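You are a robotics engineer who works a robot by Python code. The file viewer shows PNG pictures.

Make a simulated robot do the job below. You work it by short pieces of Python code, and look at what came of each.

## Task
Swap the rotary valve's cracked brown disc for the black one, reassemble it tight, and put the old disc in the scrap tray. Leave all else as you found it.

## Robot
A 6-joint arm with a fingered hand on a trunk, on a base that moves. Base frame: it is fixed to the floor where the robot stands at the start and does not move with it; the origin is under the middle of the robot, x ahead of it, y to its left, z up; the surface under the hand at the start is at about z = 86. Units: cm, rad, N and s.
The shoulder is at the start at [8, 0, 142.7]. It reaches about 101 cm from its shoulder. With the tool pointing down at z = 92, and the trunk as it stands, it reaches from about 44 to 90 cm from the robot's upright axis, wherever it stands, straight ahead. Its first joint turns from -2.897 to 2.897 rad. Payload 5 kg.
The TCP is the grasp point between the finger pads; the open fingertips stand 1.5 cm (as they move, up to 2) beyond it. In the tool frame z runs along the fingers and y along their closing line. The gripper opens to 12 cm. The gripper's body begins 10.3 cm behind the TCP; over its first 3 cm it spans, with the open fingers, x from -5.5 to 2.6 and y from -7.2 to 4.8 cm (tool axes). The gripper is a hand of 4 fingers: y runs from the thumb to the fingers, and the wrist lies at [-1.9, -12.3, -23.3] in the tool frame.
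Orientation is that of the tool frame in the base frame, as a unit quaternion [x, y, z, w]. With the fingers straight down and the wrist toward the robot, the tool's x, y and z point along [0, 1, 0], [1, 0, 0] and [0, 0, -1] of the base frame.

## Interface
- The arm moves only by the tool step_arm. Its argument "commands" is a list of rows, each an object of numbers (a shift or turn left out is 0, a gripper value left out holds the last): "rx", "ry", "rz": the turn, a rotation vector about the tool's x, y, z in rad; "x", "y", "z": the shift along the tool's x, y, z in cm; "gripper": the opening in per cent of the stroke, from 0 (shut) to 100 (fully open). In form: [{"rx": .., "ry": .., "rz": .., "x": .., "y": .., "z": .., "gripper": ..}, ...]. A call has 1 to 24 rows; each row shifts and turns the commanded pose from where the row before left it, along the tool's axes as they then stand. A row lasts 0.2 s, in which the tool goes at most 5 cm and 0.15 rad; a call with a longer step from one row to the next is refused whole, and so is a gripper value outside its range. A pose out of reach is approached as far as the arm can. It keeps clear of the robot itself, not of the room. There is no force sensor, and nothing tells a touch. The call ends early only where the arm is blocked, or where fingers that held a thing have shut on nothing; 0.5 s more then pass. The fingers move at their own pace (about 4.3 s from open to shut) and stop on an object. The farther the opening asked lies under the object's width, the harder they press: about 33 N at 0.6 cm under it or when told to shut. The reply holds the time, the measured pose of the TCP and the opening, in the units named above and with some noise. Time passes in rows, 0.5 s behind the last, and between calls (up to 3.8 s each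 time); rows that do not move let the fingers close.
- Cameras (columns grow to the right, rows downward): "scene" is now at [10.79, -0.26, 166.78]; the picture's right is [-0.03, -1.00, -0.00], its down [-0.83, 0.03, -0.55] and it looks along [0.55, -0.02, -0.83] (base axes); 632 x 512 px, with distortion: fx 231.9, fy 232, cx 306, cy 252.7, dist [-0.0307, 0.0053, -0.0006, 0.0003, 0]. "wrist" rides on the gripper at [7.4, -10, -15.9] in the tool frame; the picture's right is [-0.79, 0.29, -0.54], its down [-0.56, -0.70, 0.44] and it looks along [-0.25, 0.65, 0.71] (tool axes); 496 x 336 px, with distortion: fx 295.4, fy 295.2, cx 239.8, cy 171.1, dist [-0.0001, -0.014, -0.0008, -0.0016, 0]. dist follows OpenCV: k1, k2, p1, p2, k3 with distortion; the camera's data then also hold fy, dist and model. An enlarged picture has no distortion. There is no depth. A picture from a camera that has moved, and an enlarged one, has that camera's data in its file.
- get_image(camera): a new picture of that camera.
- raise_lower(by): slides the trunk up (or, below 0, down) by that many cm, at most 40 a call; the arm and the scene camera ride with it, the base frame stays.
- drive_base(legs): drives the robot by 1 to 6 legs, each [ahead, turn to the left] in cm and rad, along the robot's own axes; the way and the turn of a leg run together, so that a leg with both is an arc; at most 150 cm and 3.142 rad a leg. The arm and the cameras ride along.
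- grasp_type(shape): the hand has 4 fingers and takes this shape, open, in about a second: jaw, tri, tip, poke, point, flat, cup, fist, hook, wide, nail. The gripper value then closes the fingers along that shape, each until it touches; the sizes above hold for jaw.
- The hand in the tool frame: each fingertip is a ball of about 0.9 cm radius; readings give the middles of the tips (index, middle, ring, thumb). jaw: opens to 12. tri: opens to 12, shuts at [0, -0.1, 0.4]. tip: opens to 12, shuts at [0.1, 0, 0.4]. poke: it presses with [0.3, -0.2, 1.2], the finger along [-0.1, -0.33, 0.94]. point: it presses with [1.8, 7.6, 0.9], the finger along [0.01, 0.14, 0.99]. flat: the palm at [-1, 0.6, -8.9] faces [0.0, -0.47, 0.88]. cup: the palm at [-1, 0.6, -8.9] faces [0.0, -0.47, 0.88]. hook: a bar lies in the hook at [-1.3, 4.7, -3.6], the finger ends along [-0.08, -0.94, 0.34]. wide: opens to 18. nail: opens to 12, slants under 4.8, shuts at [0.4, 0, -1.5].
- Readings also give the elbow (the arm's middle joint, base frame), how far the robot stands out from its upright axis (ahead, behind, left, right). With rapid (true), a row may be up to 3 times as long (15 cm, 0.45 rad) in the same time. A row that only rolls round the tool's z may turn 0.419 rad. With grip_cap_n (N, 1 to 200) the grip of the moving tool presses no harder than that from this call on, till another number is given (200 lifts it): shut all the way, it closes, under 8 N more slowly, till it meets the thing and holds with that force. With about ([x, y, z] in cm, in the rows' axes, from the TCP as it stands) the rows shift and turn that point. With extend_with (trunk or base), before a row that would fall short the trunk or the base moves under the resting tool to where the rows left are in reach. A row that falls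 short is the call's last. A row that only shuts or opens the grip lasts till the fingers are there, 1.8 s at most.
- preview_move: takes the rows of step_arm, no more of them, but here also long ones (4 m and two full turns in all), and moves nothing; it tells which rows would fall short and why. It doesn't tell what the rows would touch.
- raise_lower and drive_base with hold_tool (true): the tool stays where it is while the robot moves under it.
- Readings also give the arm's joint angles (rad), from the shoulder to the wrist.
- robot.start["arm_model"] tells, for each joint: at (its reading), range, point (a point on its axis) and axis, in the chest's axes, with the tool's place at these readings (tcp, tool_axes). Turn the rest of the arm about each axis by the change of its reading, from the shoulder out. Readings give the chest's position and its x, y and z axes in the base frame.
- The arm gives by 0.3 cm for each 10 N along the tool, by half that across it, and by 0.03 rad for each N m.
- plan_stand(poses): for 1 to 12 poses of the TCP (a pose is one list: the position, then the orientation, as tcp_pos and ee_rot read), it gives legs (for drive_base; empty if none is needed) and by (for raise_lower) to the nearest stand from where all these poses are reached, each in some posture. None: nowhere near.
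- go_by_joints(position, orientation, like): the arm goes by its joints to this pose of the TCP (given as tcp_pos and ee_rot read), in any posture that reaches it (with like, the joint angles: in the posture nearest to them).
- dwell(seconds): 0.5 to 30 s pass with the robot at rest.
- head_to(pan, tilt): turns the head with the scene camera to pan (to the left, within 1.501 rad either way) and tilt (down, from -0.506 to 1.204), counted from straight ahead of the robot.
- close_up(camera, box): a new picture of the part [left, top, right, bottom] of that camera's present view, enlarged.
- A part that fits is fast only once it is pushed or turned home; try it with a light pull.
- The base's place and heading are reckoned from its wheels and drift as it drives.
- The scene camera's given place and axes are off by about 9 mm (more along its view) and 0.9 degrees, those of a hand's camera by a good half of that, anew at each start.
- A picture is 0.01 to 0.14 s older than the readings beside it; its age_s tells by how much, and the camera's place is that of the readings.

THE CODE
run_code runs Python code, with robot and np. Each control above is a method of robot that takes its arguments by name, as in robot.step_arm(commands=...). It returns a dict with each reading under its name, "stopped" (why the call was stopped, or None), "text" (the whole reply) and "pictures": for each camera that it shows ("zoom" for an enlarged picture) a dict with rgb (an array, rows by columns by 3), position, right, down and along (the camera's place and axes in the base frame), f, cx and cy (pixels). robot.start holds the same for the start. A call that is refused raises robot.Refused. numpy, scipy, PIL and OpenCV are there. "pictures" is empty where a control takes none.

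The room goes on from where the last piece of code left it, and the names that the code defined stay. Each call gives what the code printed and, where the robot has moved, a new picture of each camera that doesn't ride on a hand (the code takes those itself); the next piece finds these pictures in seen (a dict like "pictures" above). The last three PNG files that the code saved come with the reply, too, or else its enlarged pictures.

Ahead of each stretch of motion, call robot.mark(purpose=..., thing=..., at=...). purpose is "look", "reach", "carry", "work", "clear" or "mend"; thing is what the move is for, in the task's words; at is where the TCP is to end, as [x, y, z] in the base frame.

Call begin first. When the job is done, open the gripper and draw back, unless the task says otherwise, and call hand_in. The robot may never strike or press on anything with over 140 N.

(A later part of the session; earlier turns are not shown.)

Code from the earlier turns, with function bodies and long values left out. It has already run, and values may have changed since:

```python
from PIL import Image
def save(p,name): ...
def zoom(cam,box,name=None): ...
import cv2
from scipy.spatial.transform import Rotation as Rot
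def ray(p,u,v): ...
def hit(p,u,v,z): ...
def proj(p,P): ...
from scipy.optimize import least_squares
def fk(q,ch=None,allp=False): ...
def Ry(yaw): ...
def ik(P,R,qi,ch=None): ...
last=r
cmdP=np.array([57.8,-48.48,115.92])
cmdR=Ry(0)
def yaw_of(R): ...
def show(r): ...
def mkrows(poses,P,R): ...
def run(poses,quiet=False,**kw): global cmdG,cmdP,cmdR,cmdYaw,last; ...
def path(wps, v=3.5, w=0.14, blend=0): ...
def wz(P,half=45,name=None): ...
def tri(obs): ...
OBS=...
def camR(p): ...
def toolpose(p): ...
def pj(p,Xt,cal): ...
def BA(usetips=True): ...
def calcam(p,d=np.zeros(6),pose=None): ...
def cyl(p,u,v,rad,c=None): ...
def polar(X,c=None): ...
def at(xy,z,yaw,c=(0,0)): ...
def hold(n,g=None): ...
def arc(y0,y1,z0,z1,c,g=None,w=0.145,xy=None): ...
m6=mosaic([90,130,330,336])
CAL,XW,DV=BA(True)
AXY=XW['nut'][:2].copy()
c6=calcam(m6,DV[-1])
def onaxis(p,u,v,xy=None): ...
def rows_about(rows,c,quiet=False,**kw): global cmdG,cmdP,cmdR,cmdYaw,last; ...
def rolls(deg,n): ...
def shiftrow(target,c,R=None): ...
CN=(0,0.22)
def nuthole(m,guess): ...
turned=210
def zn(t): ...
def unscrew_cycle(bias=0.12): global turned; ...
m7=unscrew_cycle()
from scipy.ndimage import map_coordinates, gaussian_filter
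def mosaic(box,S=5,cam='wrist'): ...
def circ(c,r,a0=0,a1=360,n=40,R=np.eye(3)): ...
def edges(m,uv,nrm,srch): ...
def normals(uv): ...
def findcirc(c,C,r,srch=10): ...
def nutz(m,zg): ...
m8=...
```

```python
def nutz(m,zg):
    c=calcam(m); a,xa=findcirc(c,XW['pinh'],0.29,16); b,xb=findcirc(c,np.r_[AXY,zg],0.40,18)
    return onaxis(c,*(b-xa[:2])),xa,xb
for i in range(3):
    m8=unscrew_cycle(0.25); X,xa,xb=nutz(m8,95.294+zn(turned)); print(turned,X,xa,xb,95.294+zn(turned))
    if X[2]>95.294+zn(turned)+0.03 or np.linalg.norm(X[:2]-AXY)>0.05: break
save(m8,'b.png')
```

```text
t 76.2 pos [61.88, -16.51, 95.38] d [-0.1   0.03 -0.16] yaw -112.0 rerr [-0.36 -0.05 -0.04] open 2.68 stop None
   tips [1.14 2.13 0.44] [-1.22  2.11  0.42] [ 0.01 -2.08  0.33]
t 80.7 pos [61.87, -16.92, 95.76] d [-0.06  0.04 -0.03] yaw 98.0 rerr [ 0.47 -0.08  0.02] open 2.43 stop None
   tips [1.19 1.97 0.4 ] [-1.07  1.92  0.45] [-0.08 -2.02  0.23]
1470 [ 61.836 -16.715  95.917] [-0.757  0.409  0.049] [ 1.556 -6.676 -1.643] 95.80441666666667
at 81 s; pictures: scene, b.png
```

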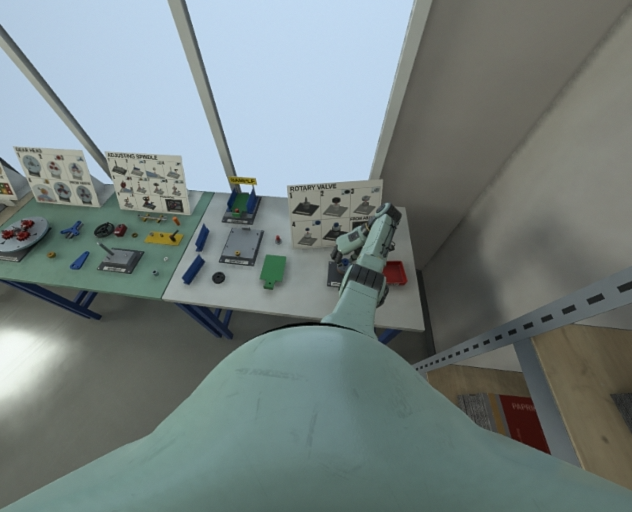

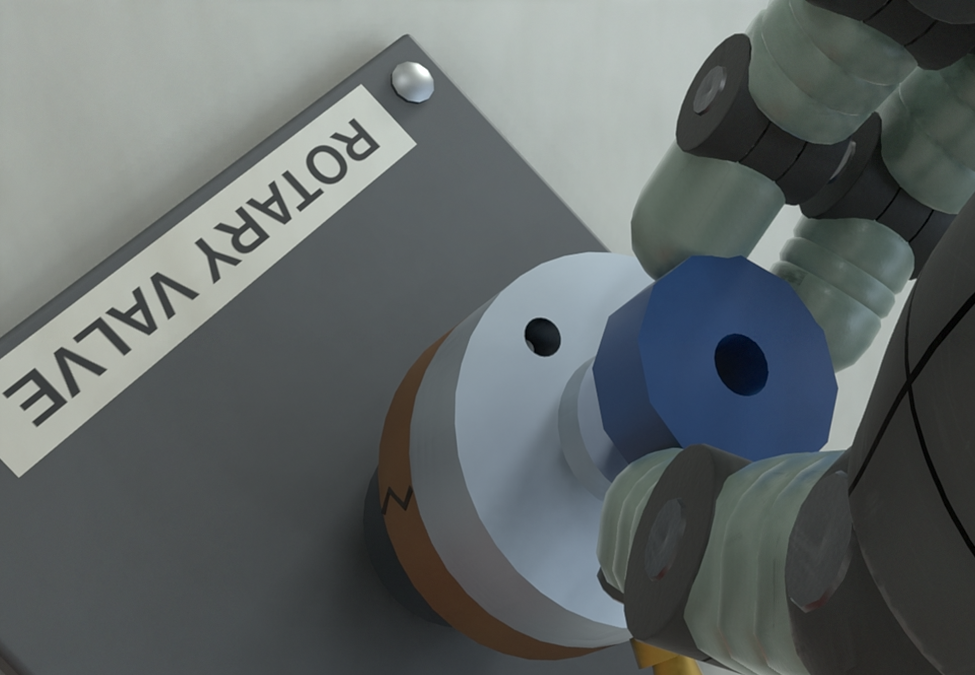

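```python
robot.mark(purpose='carry',thing='blue thumb nut, to the bench beside the valve',at=[61,-2.5,87.9])
r=run(path([(cmdP+[0,0,0.8],98,None,0.27),(cmdP+[0,0,2.6],98,None,0.6)]))
m9=mosaic([80,145,300,310]); save(m9,'b.png')
for uv0,uv1 in [((0,716),(0,738))]:
    print(hit(c6,*uv0,86.98),hit(c6,290,1029,86.98),[hit(c6,*uv1,z) for z in (86.0,86.2,86.4)])
zs=zoom('scene',[250,235,370,315],'a.png')
```

```text
t 82.2 pos [61.83, -16.9, 98.28] d [-0.1   0.06 -0.11] yaw 97.7 rerr [ 0.24 -0.1  -0.32] open 2.4 stop None
   tips [1.08 2.01 0.52] [-1.07  1.92  0.45] [-0.01 -2.24  0.37]
[ 56.318 -22.35   86.98 ] [ 62.35  -23.379  86.98 ] [array([ 56.538, -22.357,  86.   ]), array([ 56.535, -22.401,  86.2  ]), array([ 56.531, -22.445,  86.4  ])]
at 82 s; pictures: scene, b.png, a.png
```

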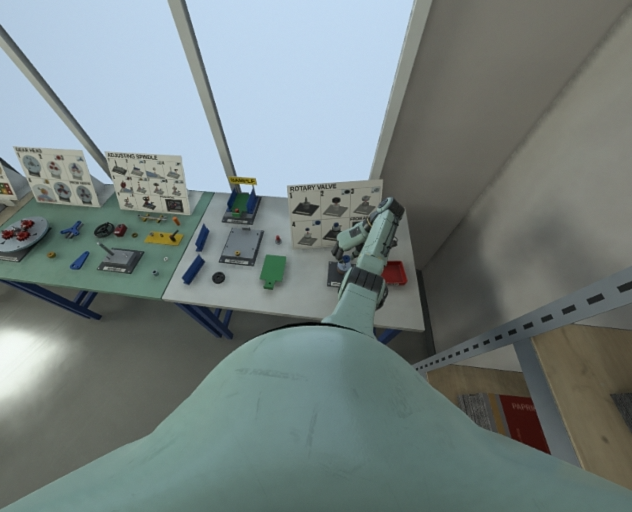

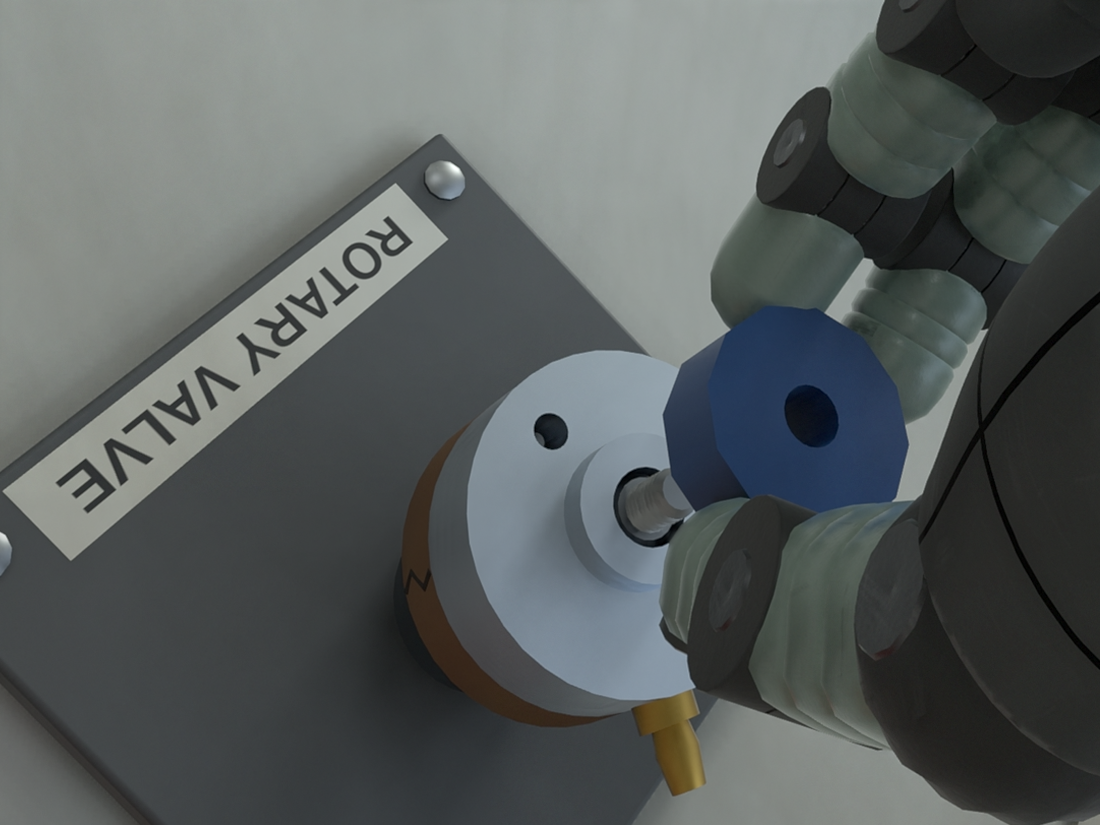

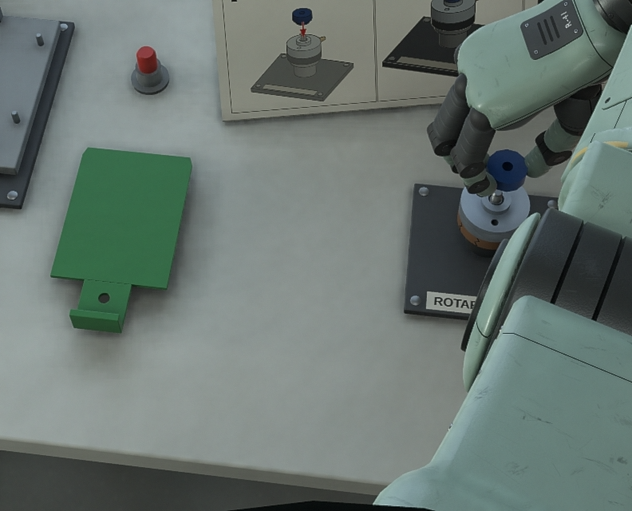

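```python
OBS.append((m9,dict(pinh=(551,431.5),sBL=(444.5,180),lBL=(396,183.5),lTL=(448,239.5),lTR=(70.5,560.5),lBR=(3,491.5))))
CAL,XW,DV=BA(True); AXY=XW['nut'][:2].copy(); c9=calcam(m9,DV[-1])
def fit_axial(c,z,r,a0,a1,srch=8,xy=None):
    xy=AXY if xy is None else xy
    x=np.array([z,r],float)
    for s in (srch,4,2.5):
        uv=proj(c,circ(np.r_[xy,x[0]],x[1],a0,a1)); n=normals(uv); e,g=edges(c,uv,n,s)
        o=least_squares(lambda x:((proj(c,circ(np.r_[xy,x[0]],x[1],a0,a1))-e)*n).sum(1),x,loss='soft_l1',f_scale=.5); x=o.x
    return x,np.median(abs(o.fun))
print('cap top',fit_axial(c9,92.9,2.8,130,350)); print('boss top',fit_axial(c9,93.4,1.3,160,320)); print('bore',fit_axial(c9,93.4,.65,150,310))
def overlay(c,curves,name,crop=None,k=1):
    im=c['rgb'].copy()
    if k!=1: im=cv2.resize(im,None,fx=k,fy=k,interpolation=cv2.INTER_CUBIC)
    for j,cv in enumerate(curves):
        col=[(255,0,0),(0,255,0),(255,255,0),(0,255,255),(255,0,255)][j%5]
        for u,v in np.atleast_2d(proj(c,cv)): cv2.circle(im,(int(round((u+.5)*k-.5)),int(round((v+.5)*k-.5))),1,col,-1)
    if crop: im=im[crop[1]*k:crop[3]*k,crop[0]*k:crop[2]*k]
    Image.fromarray(im).save(name)
overlay(c9,[circ(np.r_[AXY,92.9],2.8),circ(np.r_[AXY,93.4],1.3),circ(np.r_[AXY,91.3],2.8),circ(np.r_[AXY,90.1],2.8),circ(np.r_[AXY,94.3],.38)],'a.png',[350,300,850,800],2)
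print([hit(zs,*uv,86.2) for uv in [(191,157),(167,289),(404,314),(200,458)]])
NUTXY=np.array([61,-2.5])
ps=path([(at([61.5,-9],98.4,93,CN),93,None),(at(NUTXY,92,83,CN),83,None),(at(NUTXY,88.6,83,CN),83,None,1.2)],blend=1)
print(robot.preview_move(commands=mkrows(ps,cmdP,cmdR))['text'])
```

```text
cost 18.45244823144834 62 cal [-0.155  0.086  0.109] [ 0.355 -0.084 -0.306] sd [0.081 0.082 0.096] [0.128 0.09  0.34 ]
nut [ 61.882 -16.747  95.276] [0.021 0.023 0.09 ]
pinh [ 60.01  -16.483  92.881] [0.021 0.024 0.094]
sTL [ 66.73  -11.835  86.988] [0.047 0.046 0.119]
sTR [ 65.12  -22.865  86.991] [0.042 0.043 0.12 ]
sBL [ 56.188 -10.285  86.993] [0.051 0.055 0.117]
sBR [ 54.585 -21.319  86.984] [0.048 0.05  0.12 ]
lTL [ 57.04  -11.316  86.957] [0.045 0.047 0.115]
lTR [ 55.69  -20.567  86.951] [0.04  0.041 0.118]
lBL [ 55.482 -11.095  86.975] [0.048 0.054 0.116]
lBR [ 54.132 -20.337  86.962] [0.045 0.049 0.118]
cap top (array([92.908,  2.798]), np.float64(0.4392363858061718))
boss top (array([93.474,  1.197]), np.float64(0.5521189644243255))
bore (array([93.485,  0.637]), np.float64(0.4791550116398191))
[array([69.231,  7.183, 86.2  ]), array([56.326,  8.938, 86.2  ]), array([ 53.482, -10.43 ,  86.2  ]), array([41.976,  6.028, 86.2  ])]
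every row is in reach
fingertips at the last pose, as now bent (base frame): [[60.0, -0.6, 88.0], [62.2, -0.9, 88.1], [64.1, -3.6, 96.3], [60.6, -4.9, 88.2]]
at 82 s; pictures: scene, a.png
```

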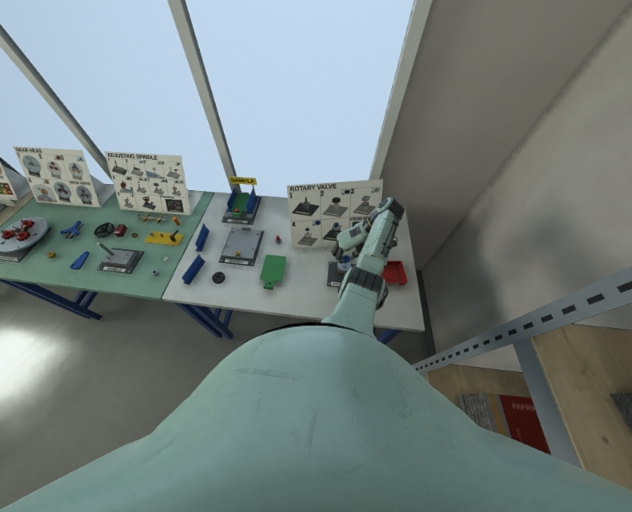

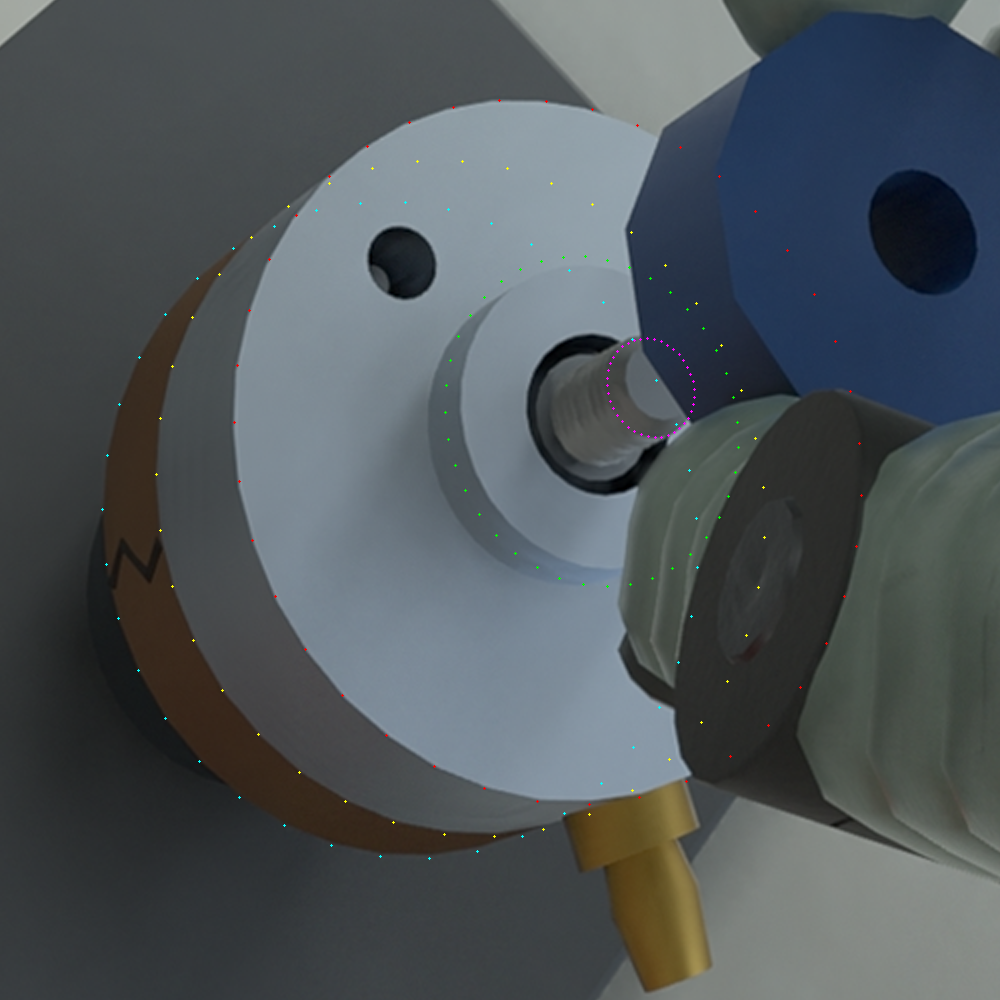

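```python
ps=path([(at([61.5,-9],98.4,93,CN),93,None,3),(at(NUTXY,92,83,CN),83,None),(at(NUTXY,88.6,83,CN),83,None,1.2),(at(NUTXY,87.75,83,CN),83,None,.3)],blend=1)
r=run(ps)
m10=mosaic([130,160,300,300]); save(m10,'b.png')
zs=zoom('scene',[285,250,335,290],'a.png')
```

```text
t 85.1 pos [60.96, -2.77, 87.68] d [-0.01 -0.05 -0.07] yaw 82.9 rerr [-0.24 -0.1  -0.11] open 2.38 stop None
   tips [1.2  1.92 0.44] [-1.07  1.92  0.45] [-0.01 -2.24  0.37]
at 85 s; pictures: scene, b.png, a.png
```

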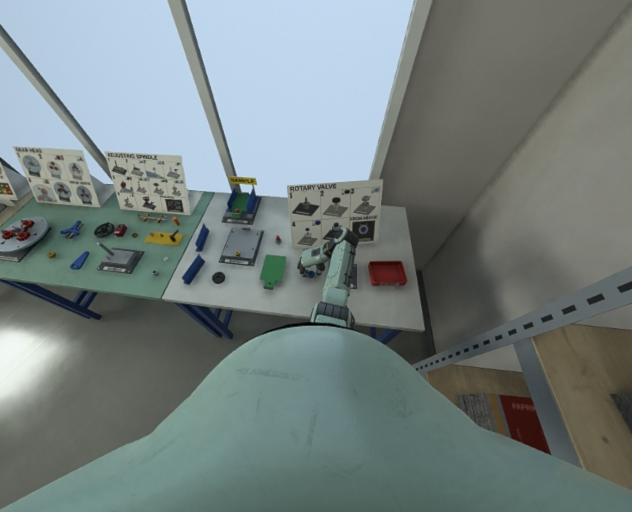

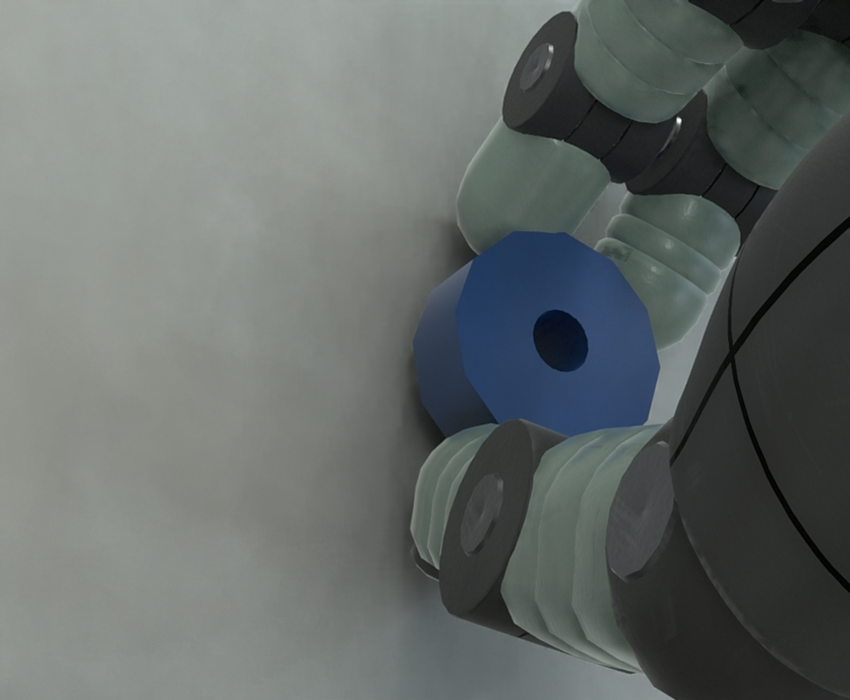

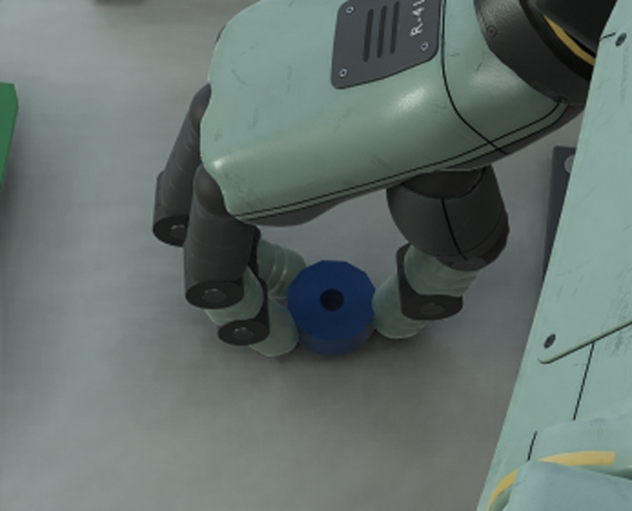

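```python
p=cmdP+[0,0,-0.1]
r=run([(p,cmdR,None),(p,cmdR,40)])
m11=mosaic([130,160,300,300]); save(m11,'b.png')
```

```text
t 86.7 pos [60.97, -2.74, 87.63] d [-0.   -0.02 -0.02] yaw 82.9 rerr [-0.24 -0.1  -0.11] open 4.77 stop None
   tips [1.1  3.3  0.57] [-1.11  3.14  0.41] [ 0.   -3.46  0.28]
at 87 s; pictures: scene, b.png
```

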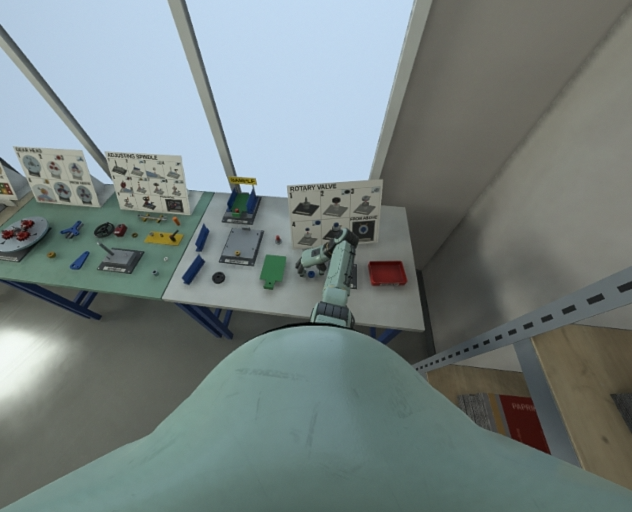

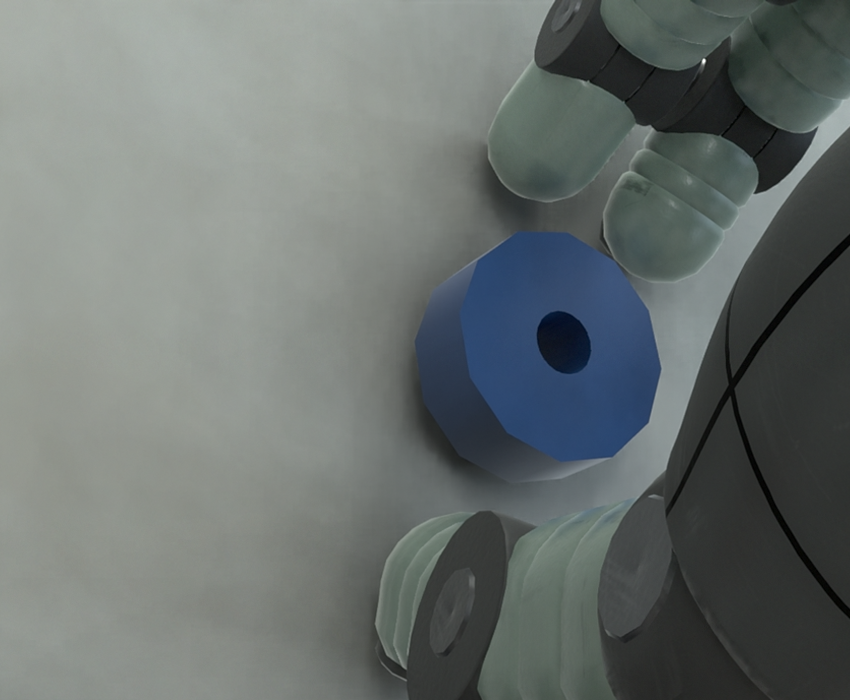

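```python
c11=calcam(m11); NUT_TAB=hit(c11,564,342.5,87.8); print(NUT_TAB)
CC=(0,0.16); YV=81.6
robot.mark(purpose='reach',thing='grey cap of the rotary valve',at=[float(x) for x in at(AXY,92.7,YV,CC)])
ps=path([(cmdP+[0,0,2.5],83,None,1.3),([61.3,-5,97.3],83,62),(at(AXY,97.8,YV,CC),YV,64),(at(AXY,95.5,YV,CC),YV,None,1.2),(at(AXY,92.7,YV,CC),YV,None,.8)],blend=1)
r=run(ps)
BOX=[80,130,320,320]
m12=mosaic(BOX); save(m12,'a.png')
r=run(hold(1,35),grip_cap_n=15)
m13=mosaic(BOX); save(m13,'b.png')
```

```text
[60.822 -2.609 87.8  ]
t 90.1 pos [61.85, -17.02, 92.66] d [-0.01 -0.11 -0.04] yaw 81.4 rerr [ 0.11 -0.01 -0.2 ] open 7.59 stop None
   tips [1.11 4.75 0.52] [-1.09  4.65  0.55] [ 0.05 -4.79  0.38]
t 91.6 pos [61.81, -16.87, 92.62] d [-0.05  0.04 -0.08] yaw 81.5 rerr [ 0.12  0.11 -0.09] open 4.79 stop None
   tips [1.04 3.39 0.51] [-1.27  3.42  0.56] [ 0.01 -3.39  0.35]
at 92 s; pictures: scene, a.png, b.png
```

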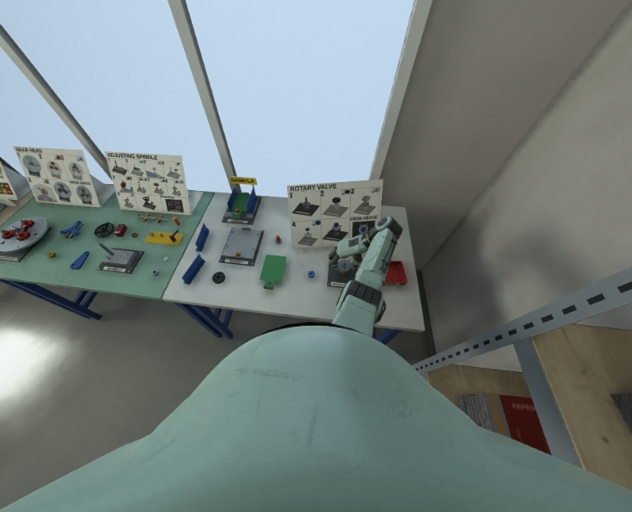

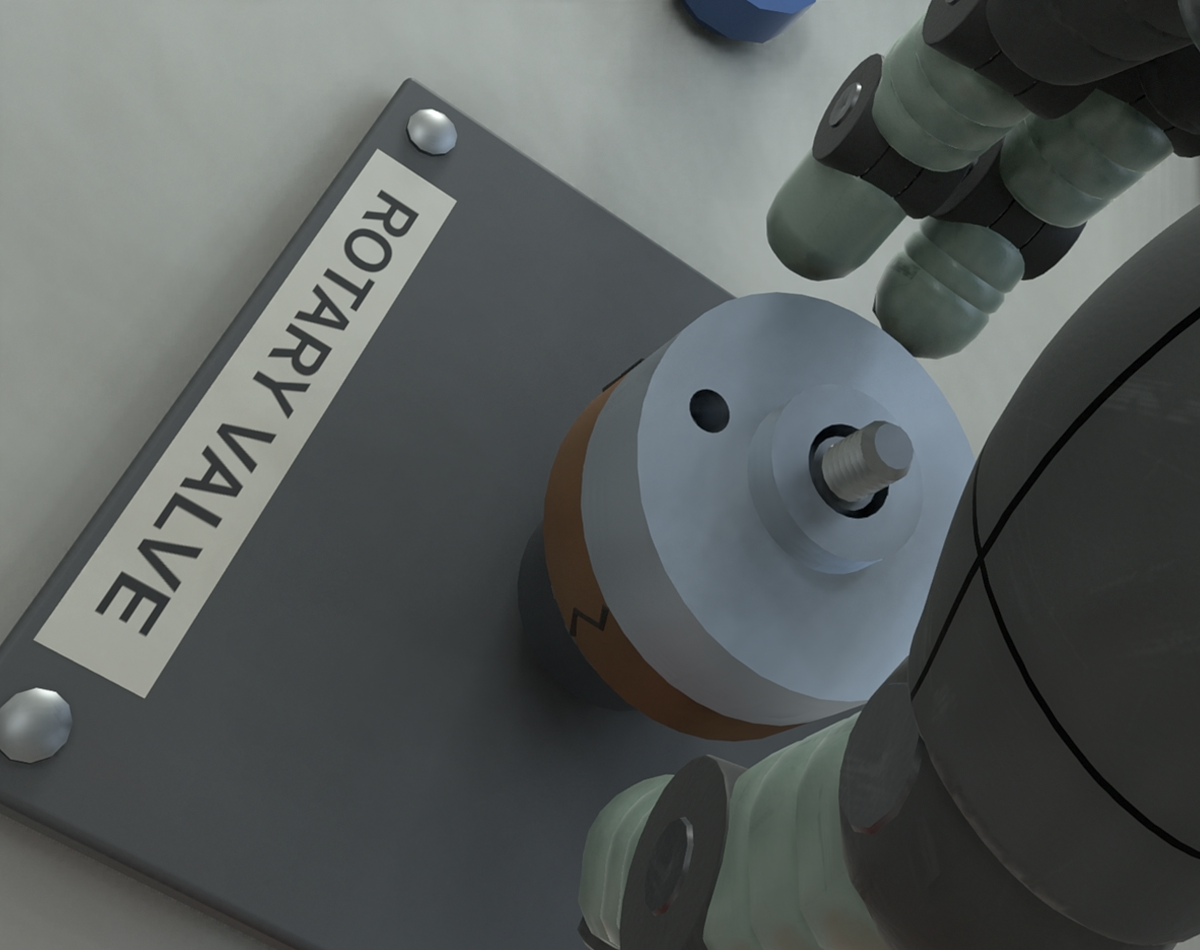

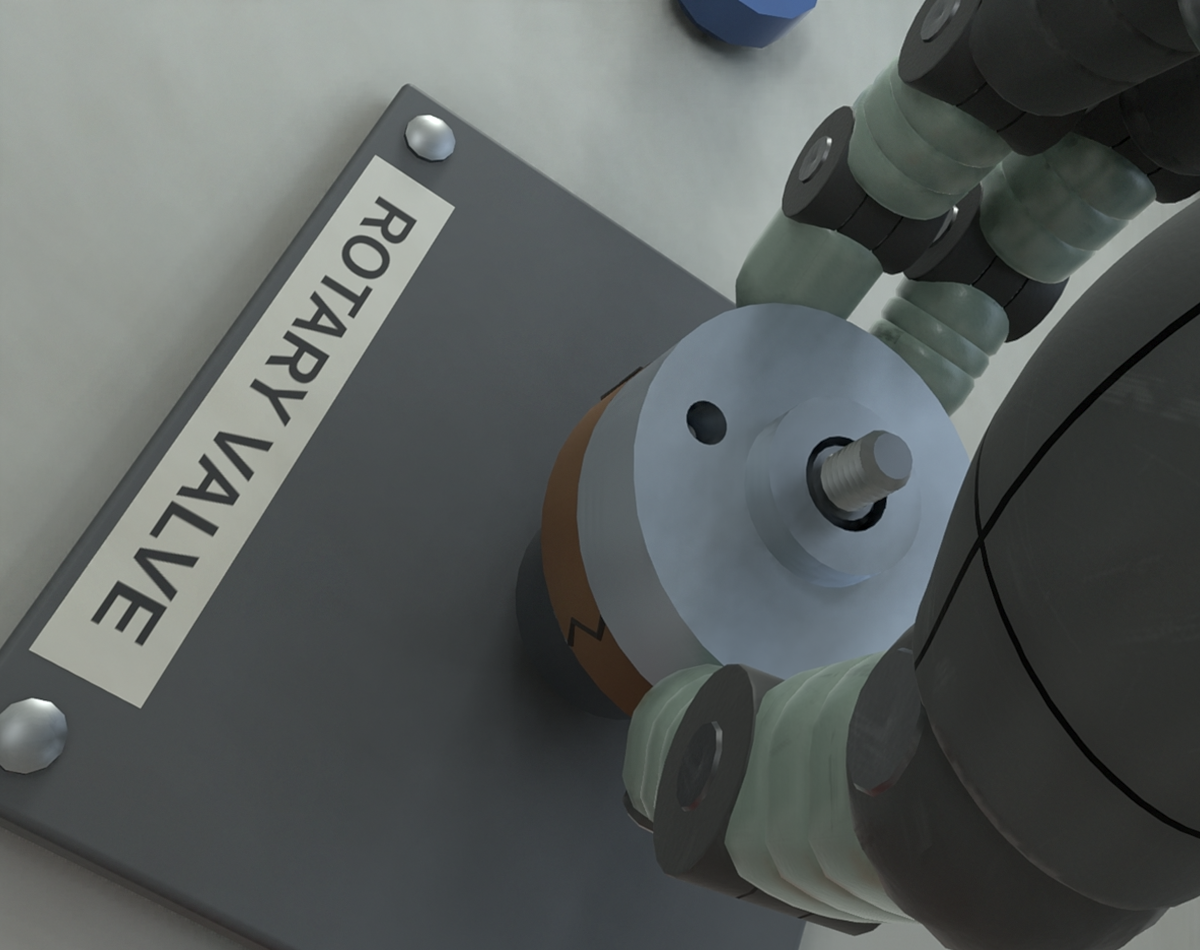

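```python
OBS.append((m12,dict(pinh=(709.5,410.5),sBL=(432,131.5),lBL=(377.5,149),lTL=(456.5,201.5),lTR=(145.5,698),lBR=(34,639.5),sBR=(34.5,725))))
CAPXY=np.array([51.5,-1.5])
robot.mark(purpose='carry',thing='grey cap, to the bench beside the valve',at=[51.5,-1.7,87.4])
CAP_GRASP=(cmdP.copy(),cmdR.copy())
r=run(path([(cmdP+[0,0.03,1.0],YV,None,.25),(cmdP+[0,0.03,2.4],YV,None,.47),(cmdP+[0,0.03,4.5],YV,None,.7)]))
m14=mosaic(BOX); save(m14,'b.png')
```

```text
t 94.3 pos [61.86, -16.84, 97.06] d [ 0.    0.04 -0.14] yaw 81.2 rerr [ 0.24  0.1  -0.43] open 4.75 stop None
   tips [1.04 3.39 0.51] [-1.23  3.32  0.45] [-0.04 -3.53  0.25]
at 94 s; pictures: scene, b.png
```

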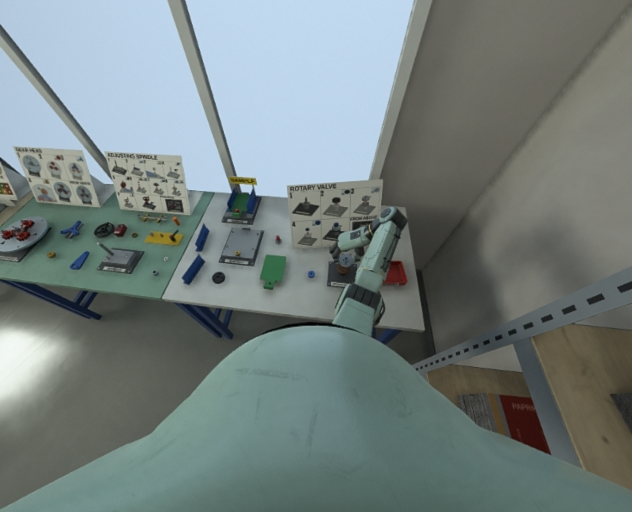

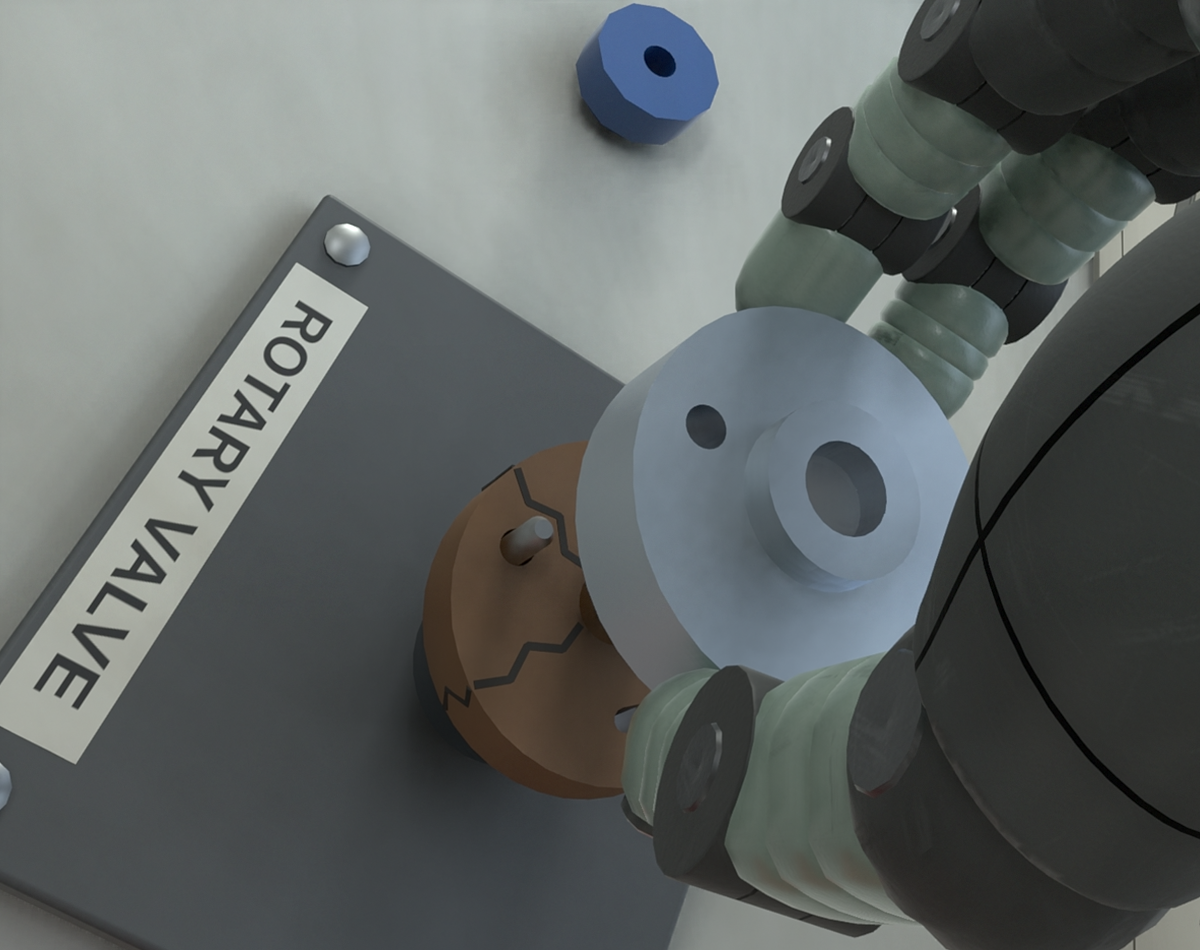

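```python
OBS.append((m14,dict(sBL=(347,244.5),lBL=(296,262.5),lTL=(368,306.5),lTR=(76,764.5))))
CAL,XW,DV=BA(True); AXY=XW['nut'][:2].copy(); c14=calcam(m14,DV[-1]); c12=calcam(m12,DV[-2]); c11=calcam(m11)
print(tri([(c11,(564,342.5)),(c14,(659.5,61))]))
ps=path([(at([57,-9],97.2,YV,CC),YV,None,3),(at(CAPXY,91.5,YV,CC),YV,None),(at(CAPXY,88.3,YV,CC),YV,None,1.1),(at(CAPXY,87.45,YV,CC),YV,None,.3)],blend=1)
r=run(ps)
m15=mosaic([150,140,320,310]); save(m15,'a.png')
r=run(hold(1,60))
m16=mosaic([150,140,320,310]); save(m16,'b.png')
```

```text
cost 26.993124924744148 84 cal [-0.11   0.029  0.068] [ 0.299 -0.081 -0.218] sd [0.078 0.075 0.092] [0.12  0.085 0.336]
nut [ 61.9   -16.727  95.275] [0.018 0.021 0.087]
pinh [ 60.029 -16.463  92.87 ] [0.018 0.021 0.088]
sTL [ 66.771 -11.813  86.992] [0.043 0.042 0.11 ]
sTR [ 65.144 -22.859  86.998] [0.041 0.039 0.111]
sBL [ 56.206 -10.247  86.999] [0.046 0.051 0.107]
sBR [ 54.595 -21.289  86.995] [0.043 0.046 0.11 ]
lTL [ 57.06  -11.28   86.948] [0.04  0.043 0.106]
lTR [ 55.702 -20.55   86.944] [0.036 0.039 0.108]
lBL [ 55.494 -11.058  86.96 ] [0.043 0.051 0.106]
lBR [ 54.132 -20.318  86.95 ] [0.041 0.048 0.109]
(array([60.931, -2.508, 87.634]), array([0.029, 0.029]))
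t 97.5 pos [51.32, -1.59, 87.57] d [-0.16  0.07  0.12] yaw 81.2 rerr [ 0.12  0.11 -0.43] open 4.72 stop None
   tips [1.15 3.18 0.51] [-1.23  3.32  0.45] [-0.08 -3.58  0.41]
t 99.2 pos [51.32, -1.61, 87.53] d [-0.16  0.05  0.08] yaw 81.2 rerr [ 0.12  0.11 -0.43] open 6.88 stop None
   tips [1.09 4.39 0.45] [-1.03  4.68  0.42] [-0.01 -4.11  0.33]
at 99 s; pictures: scene, a.png, b.png
```

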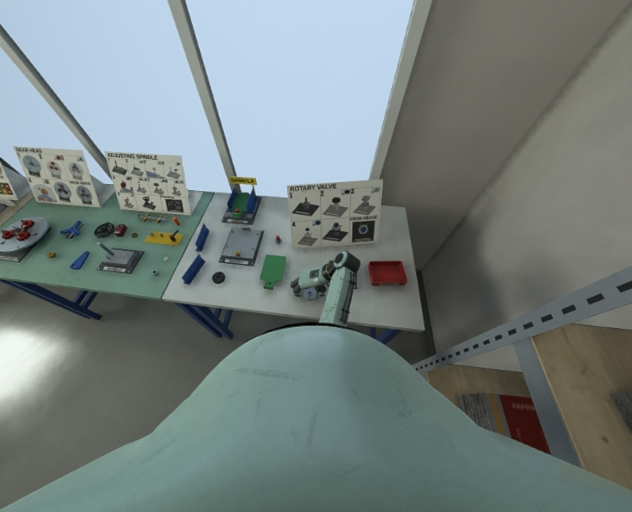

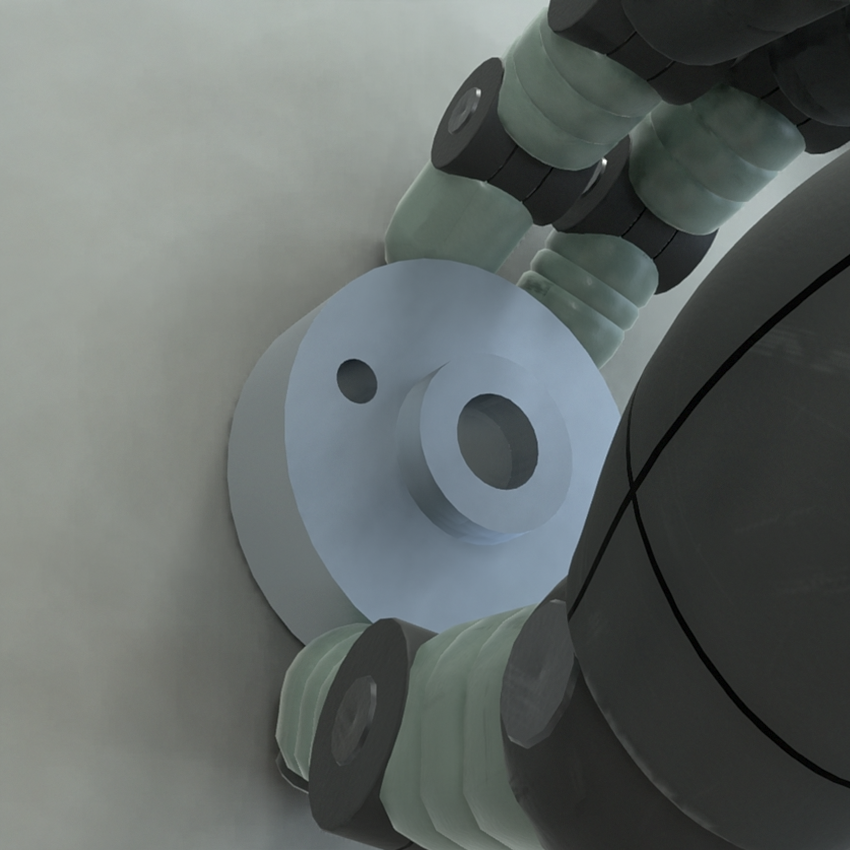

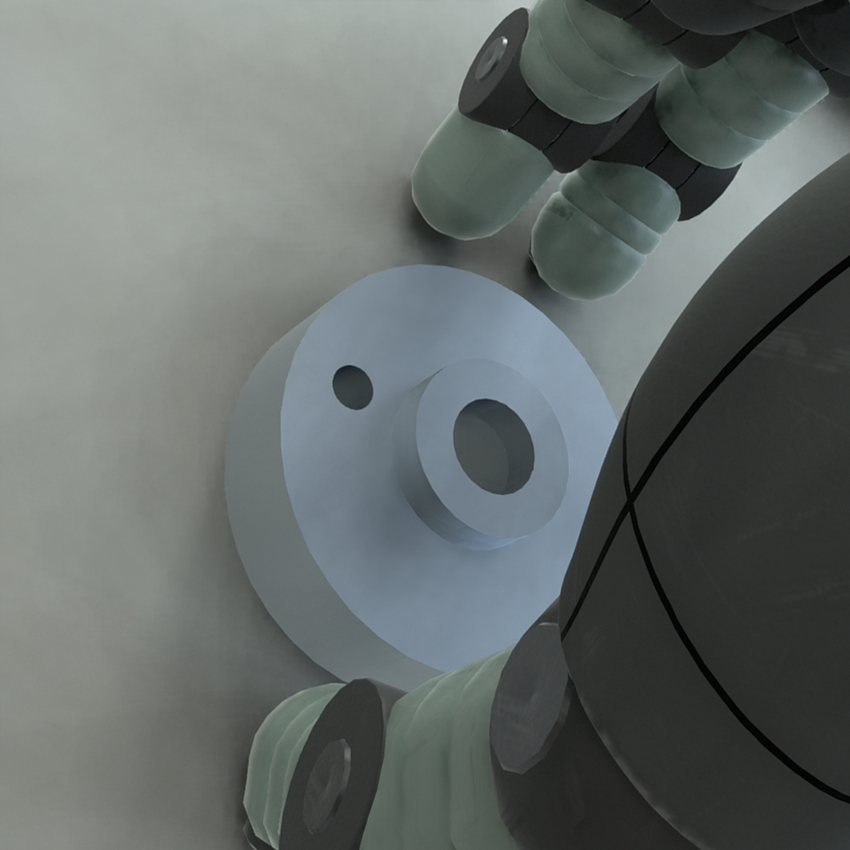

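```python
CAP_TAB=(cmdP.copy(),cmdR.copy())
robot.mark(purpose='reach',thing='cracked brown disc',at=[float(x) for x in at(AXY,91.35,YV,CC)])
ps=path([(cmdP+[0,0,3],YV,62,1.0),([53.5,-4.5,97],YV,64),(at(AXY,97.6,YV,CC),YV,64),(at(AXY,94.5,YV,CC),YV,None,1.2),(at(AXY,91.35,YV,CC),YV,None,.8)],blend=1)
r=run(ps)
m17=mosaic(BOX); save(m17,'a.png')
r=run(hold(1,35),grip_cap_n=15)
m18=mosaic(BOX); save(m18,'b.png')
```

```text
t 103.2 pos [61.74, -16.84, 91.31] d [-0.14  0.05 -0.04] yaw 81.5 rerr [ 0.11 -0.01 -0.09] open 7.64 stop None
   tips [1.15 4.77 0.51] [-1.11  4.73  0.49] [-0.02 -4.89  0.39]
t 104.7 pos [61.76, -16.84, 91.33] d [-0.12  0.05 -0.02] yaw 81.3 rerr [ 0.12  0.11 -0.32] open 4.83 stop None
   tips [1.13 3.21 0.53] [-1.05  3.3   0.49] [-0.02 -3.46  0.28]
at 105 s; pictures: scene, a.png, b.png
```

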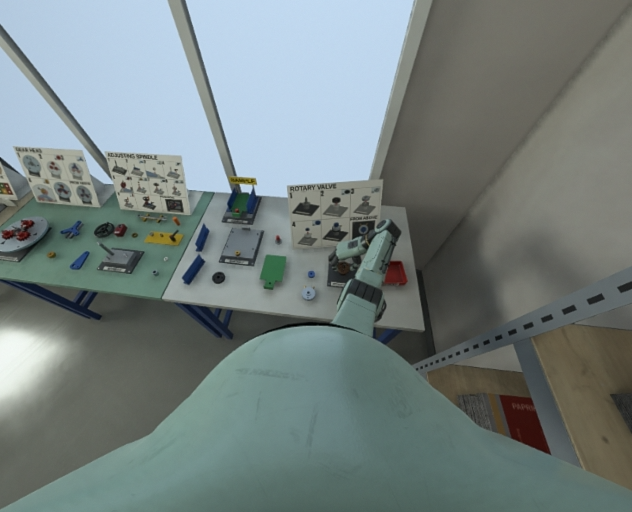

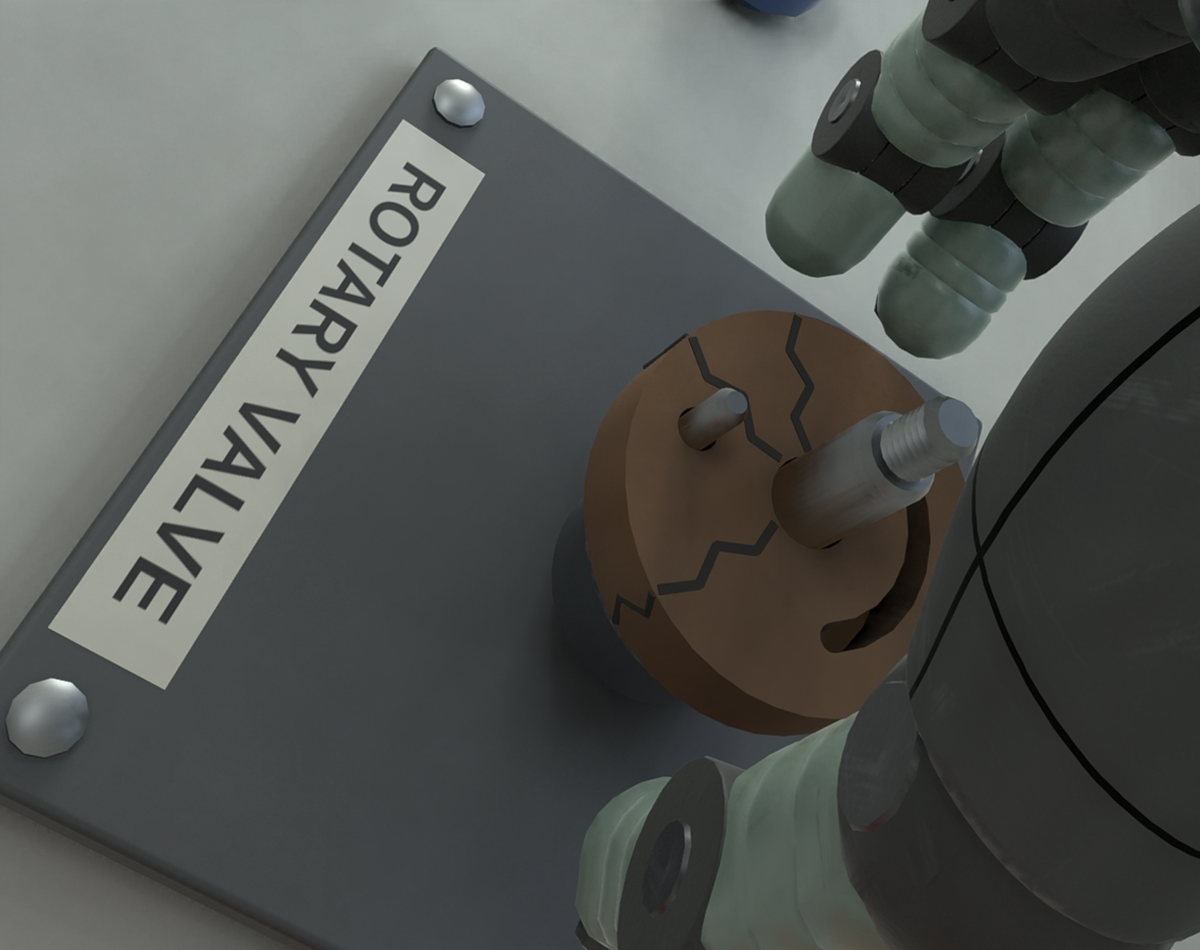

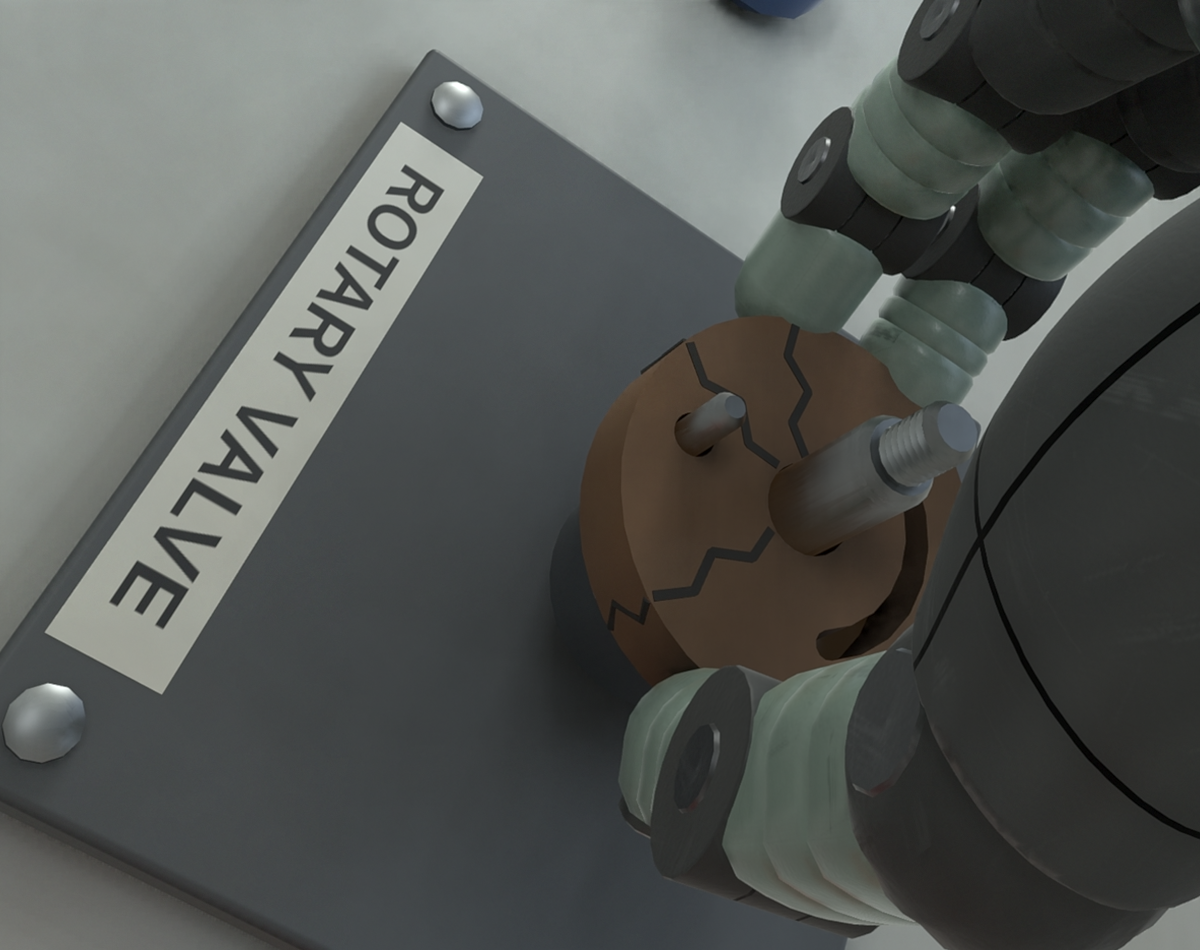

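```python
robot.mark(purpose='carry',thing='cracked brown disc, to the scrap tray',at=[60.5,-36.5,87.8])
DISC_GRASP=(cmdP.copy(),cmdR.copy())
r=run(path([(cmdP+[0,0.02,1.0],YV,None,.25),(cmdP+[0,0.02,3.4],YV,None,.48),(cmdP+[0,0.02,5.7],YV,None,.8)]))
m19=mosaic(BOX); save(m19,'b.png')
zs=zoom('scene',[285,255,355,311],'a.png')
```

```text
t 107.7 pos [61.61, -16.85, 96.97] d [-0.27  0.02 -0.08] yaw 81.3 rerr [ 0.02  0.23 -0.32] open 4.75 stop None
   tips [1.13 3.21 0.53] [-1.05  3.3   0.49] [ 0.   -3.52  0.38]
at 108 s; pictures: scene, b.png, a.png
```

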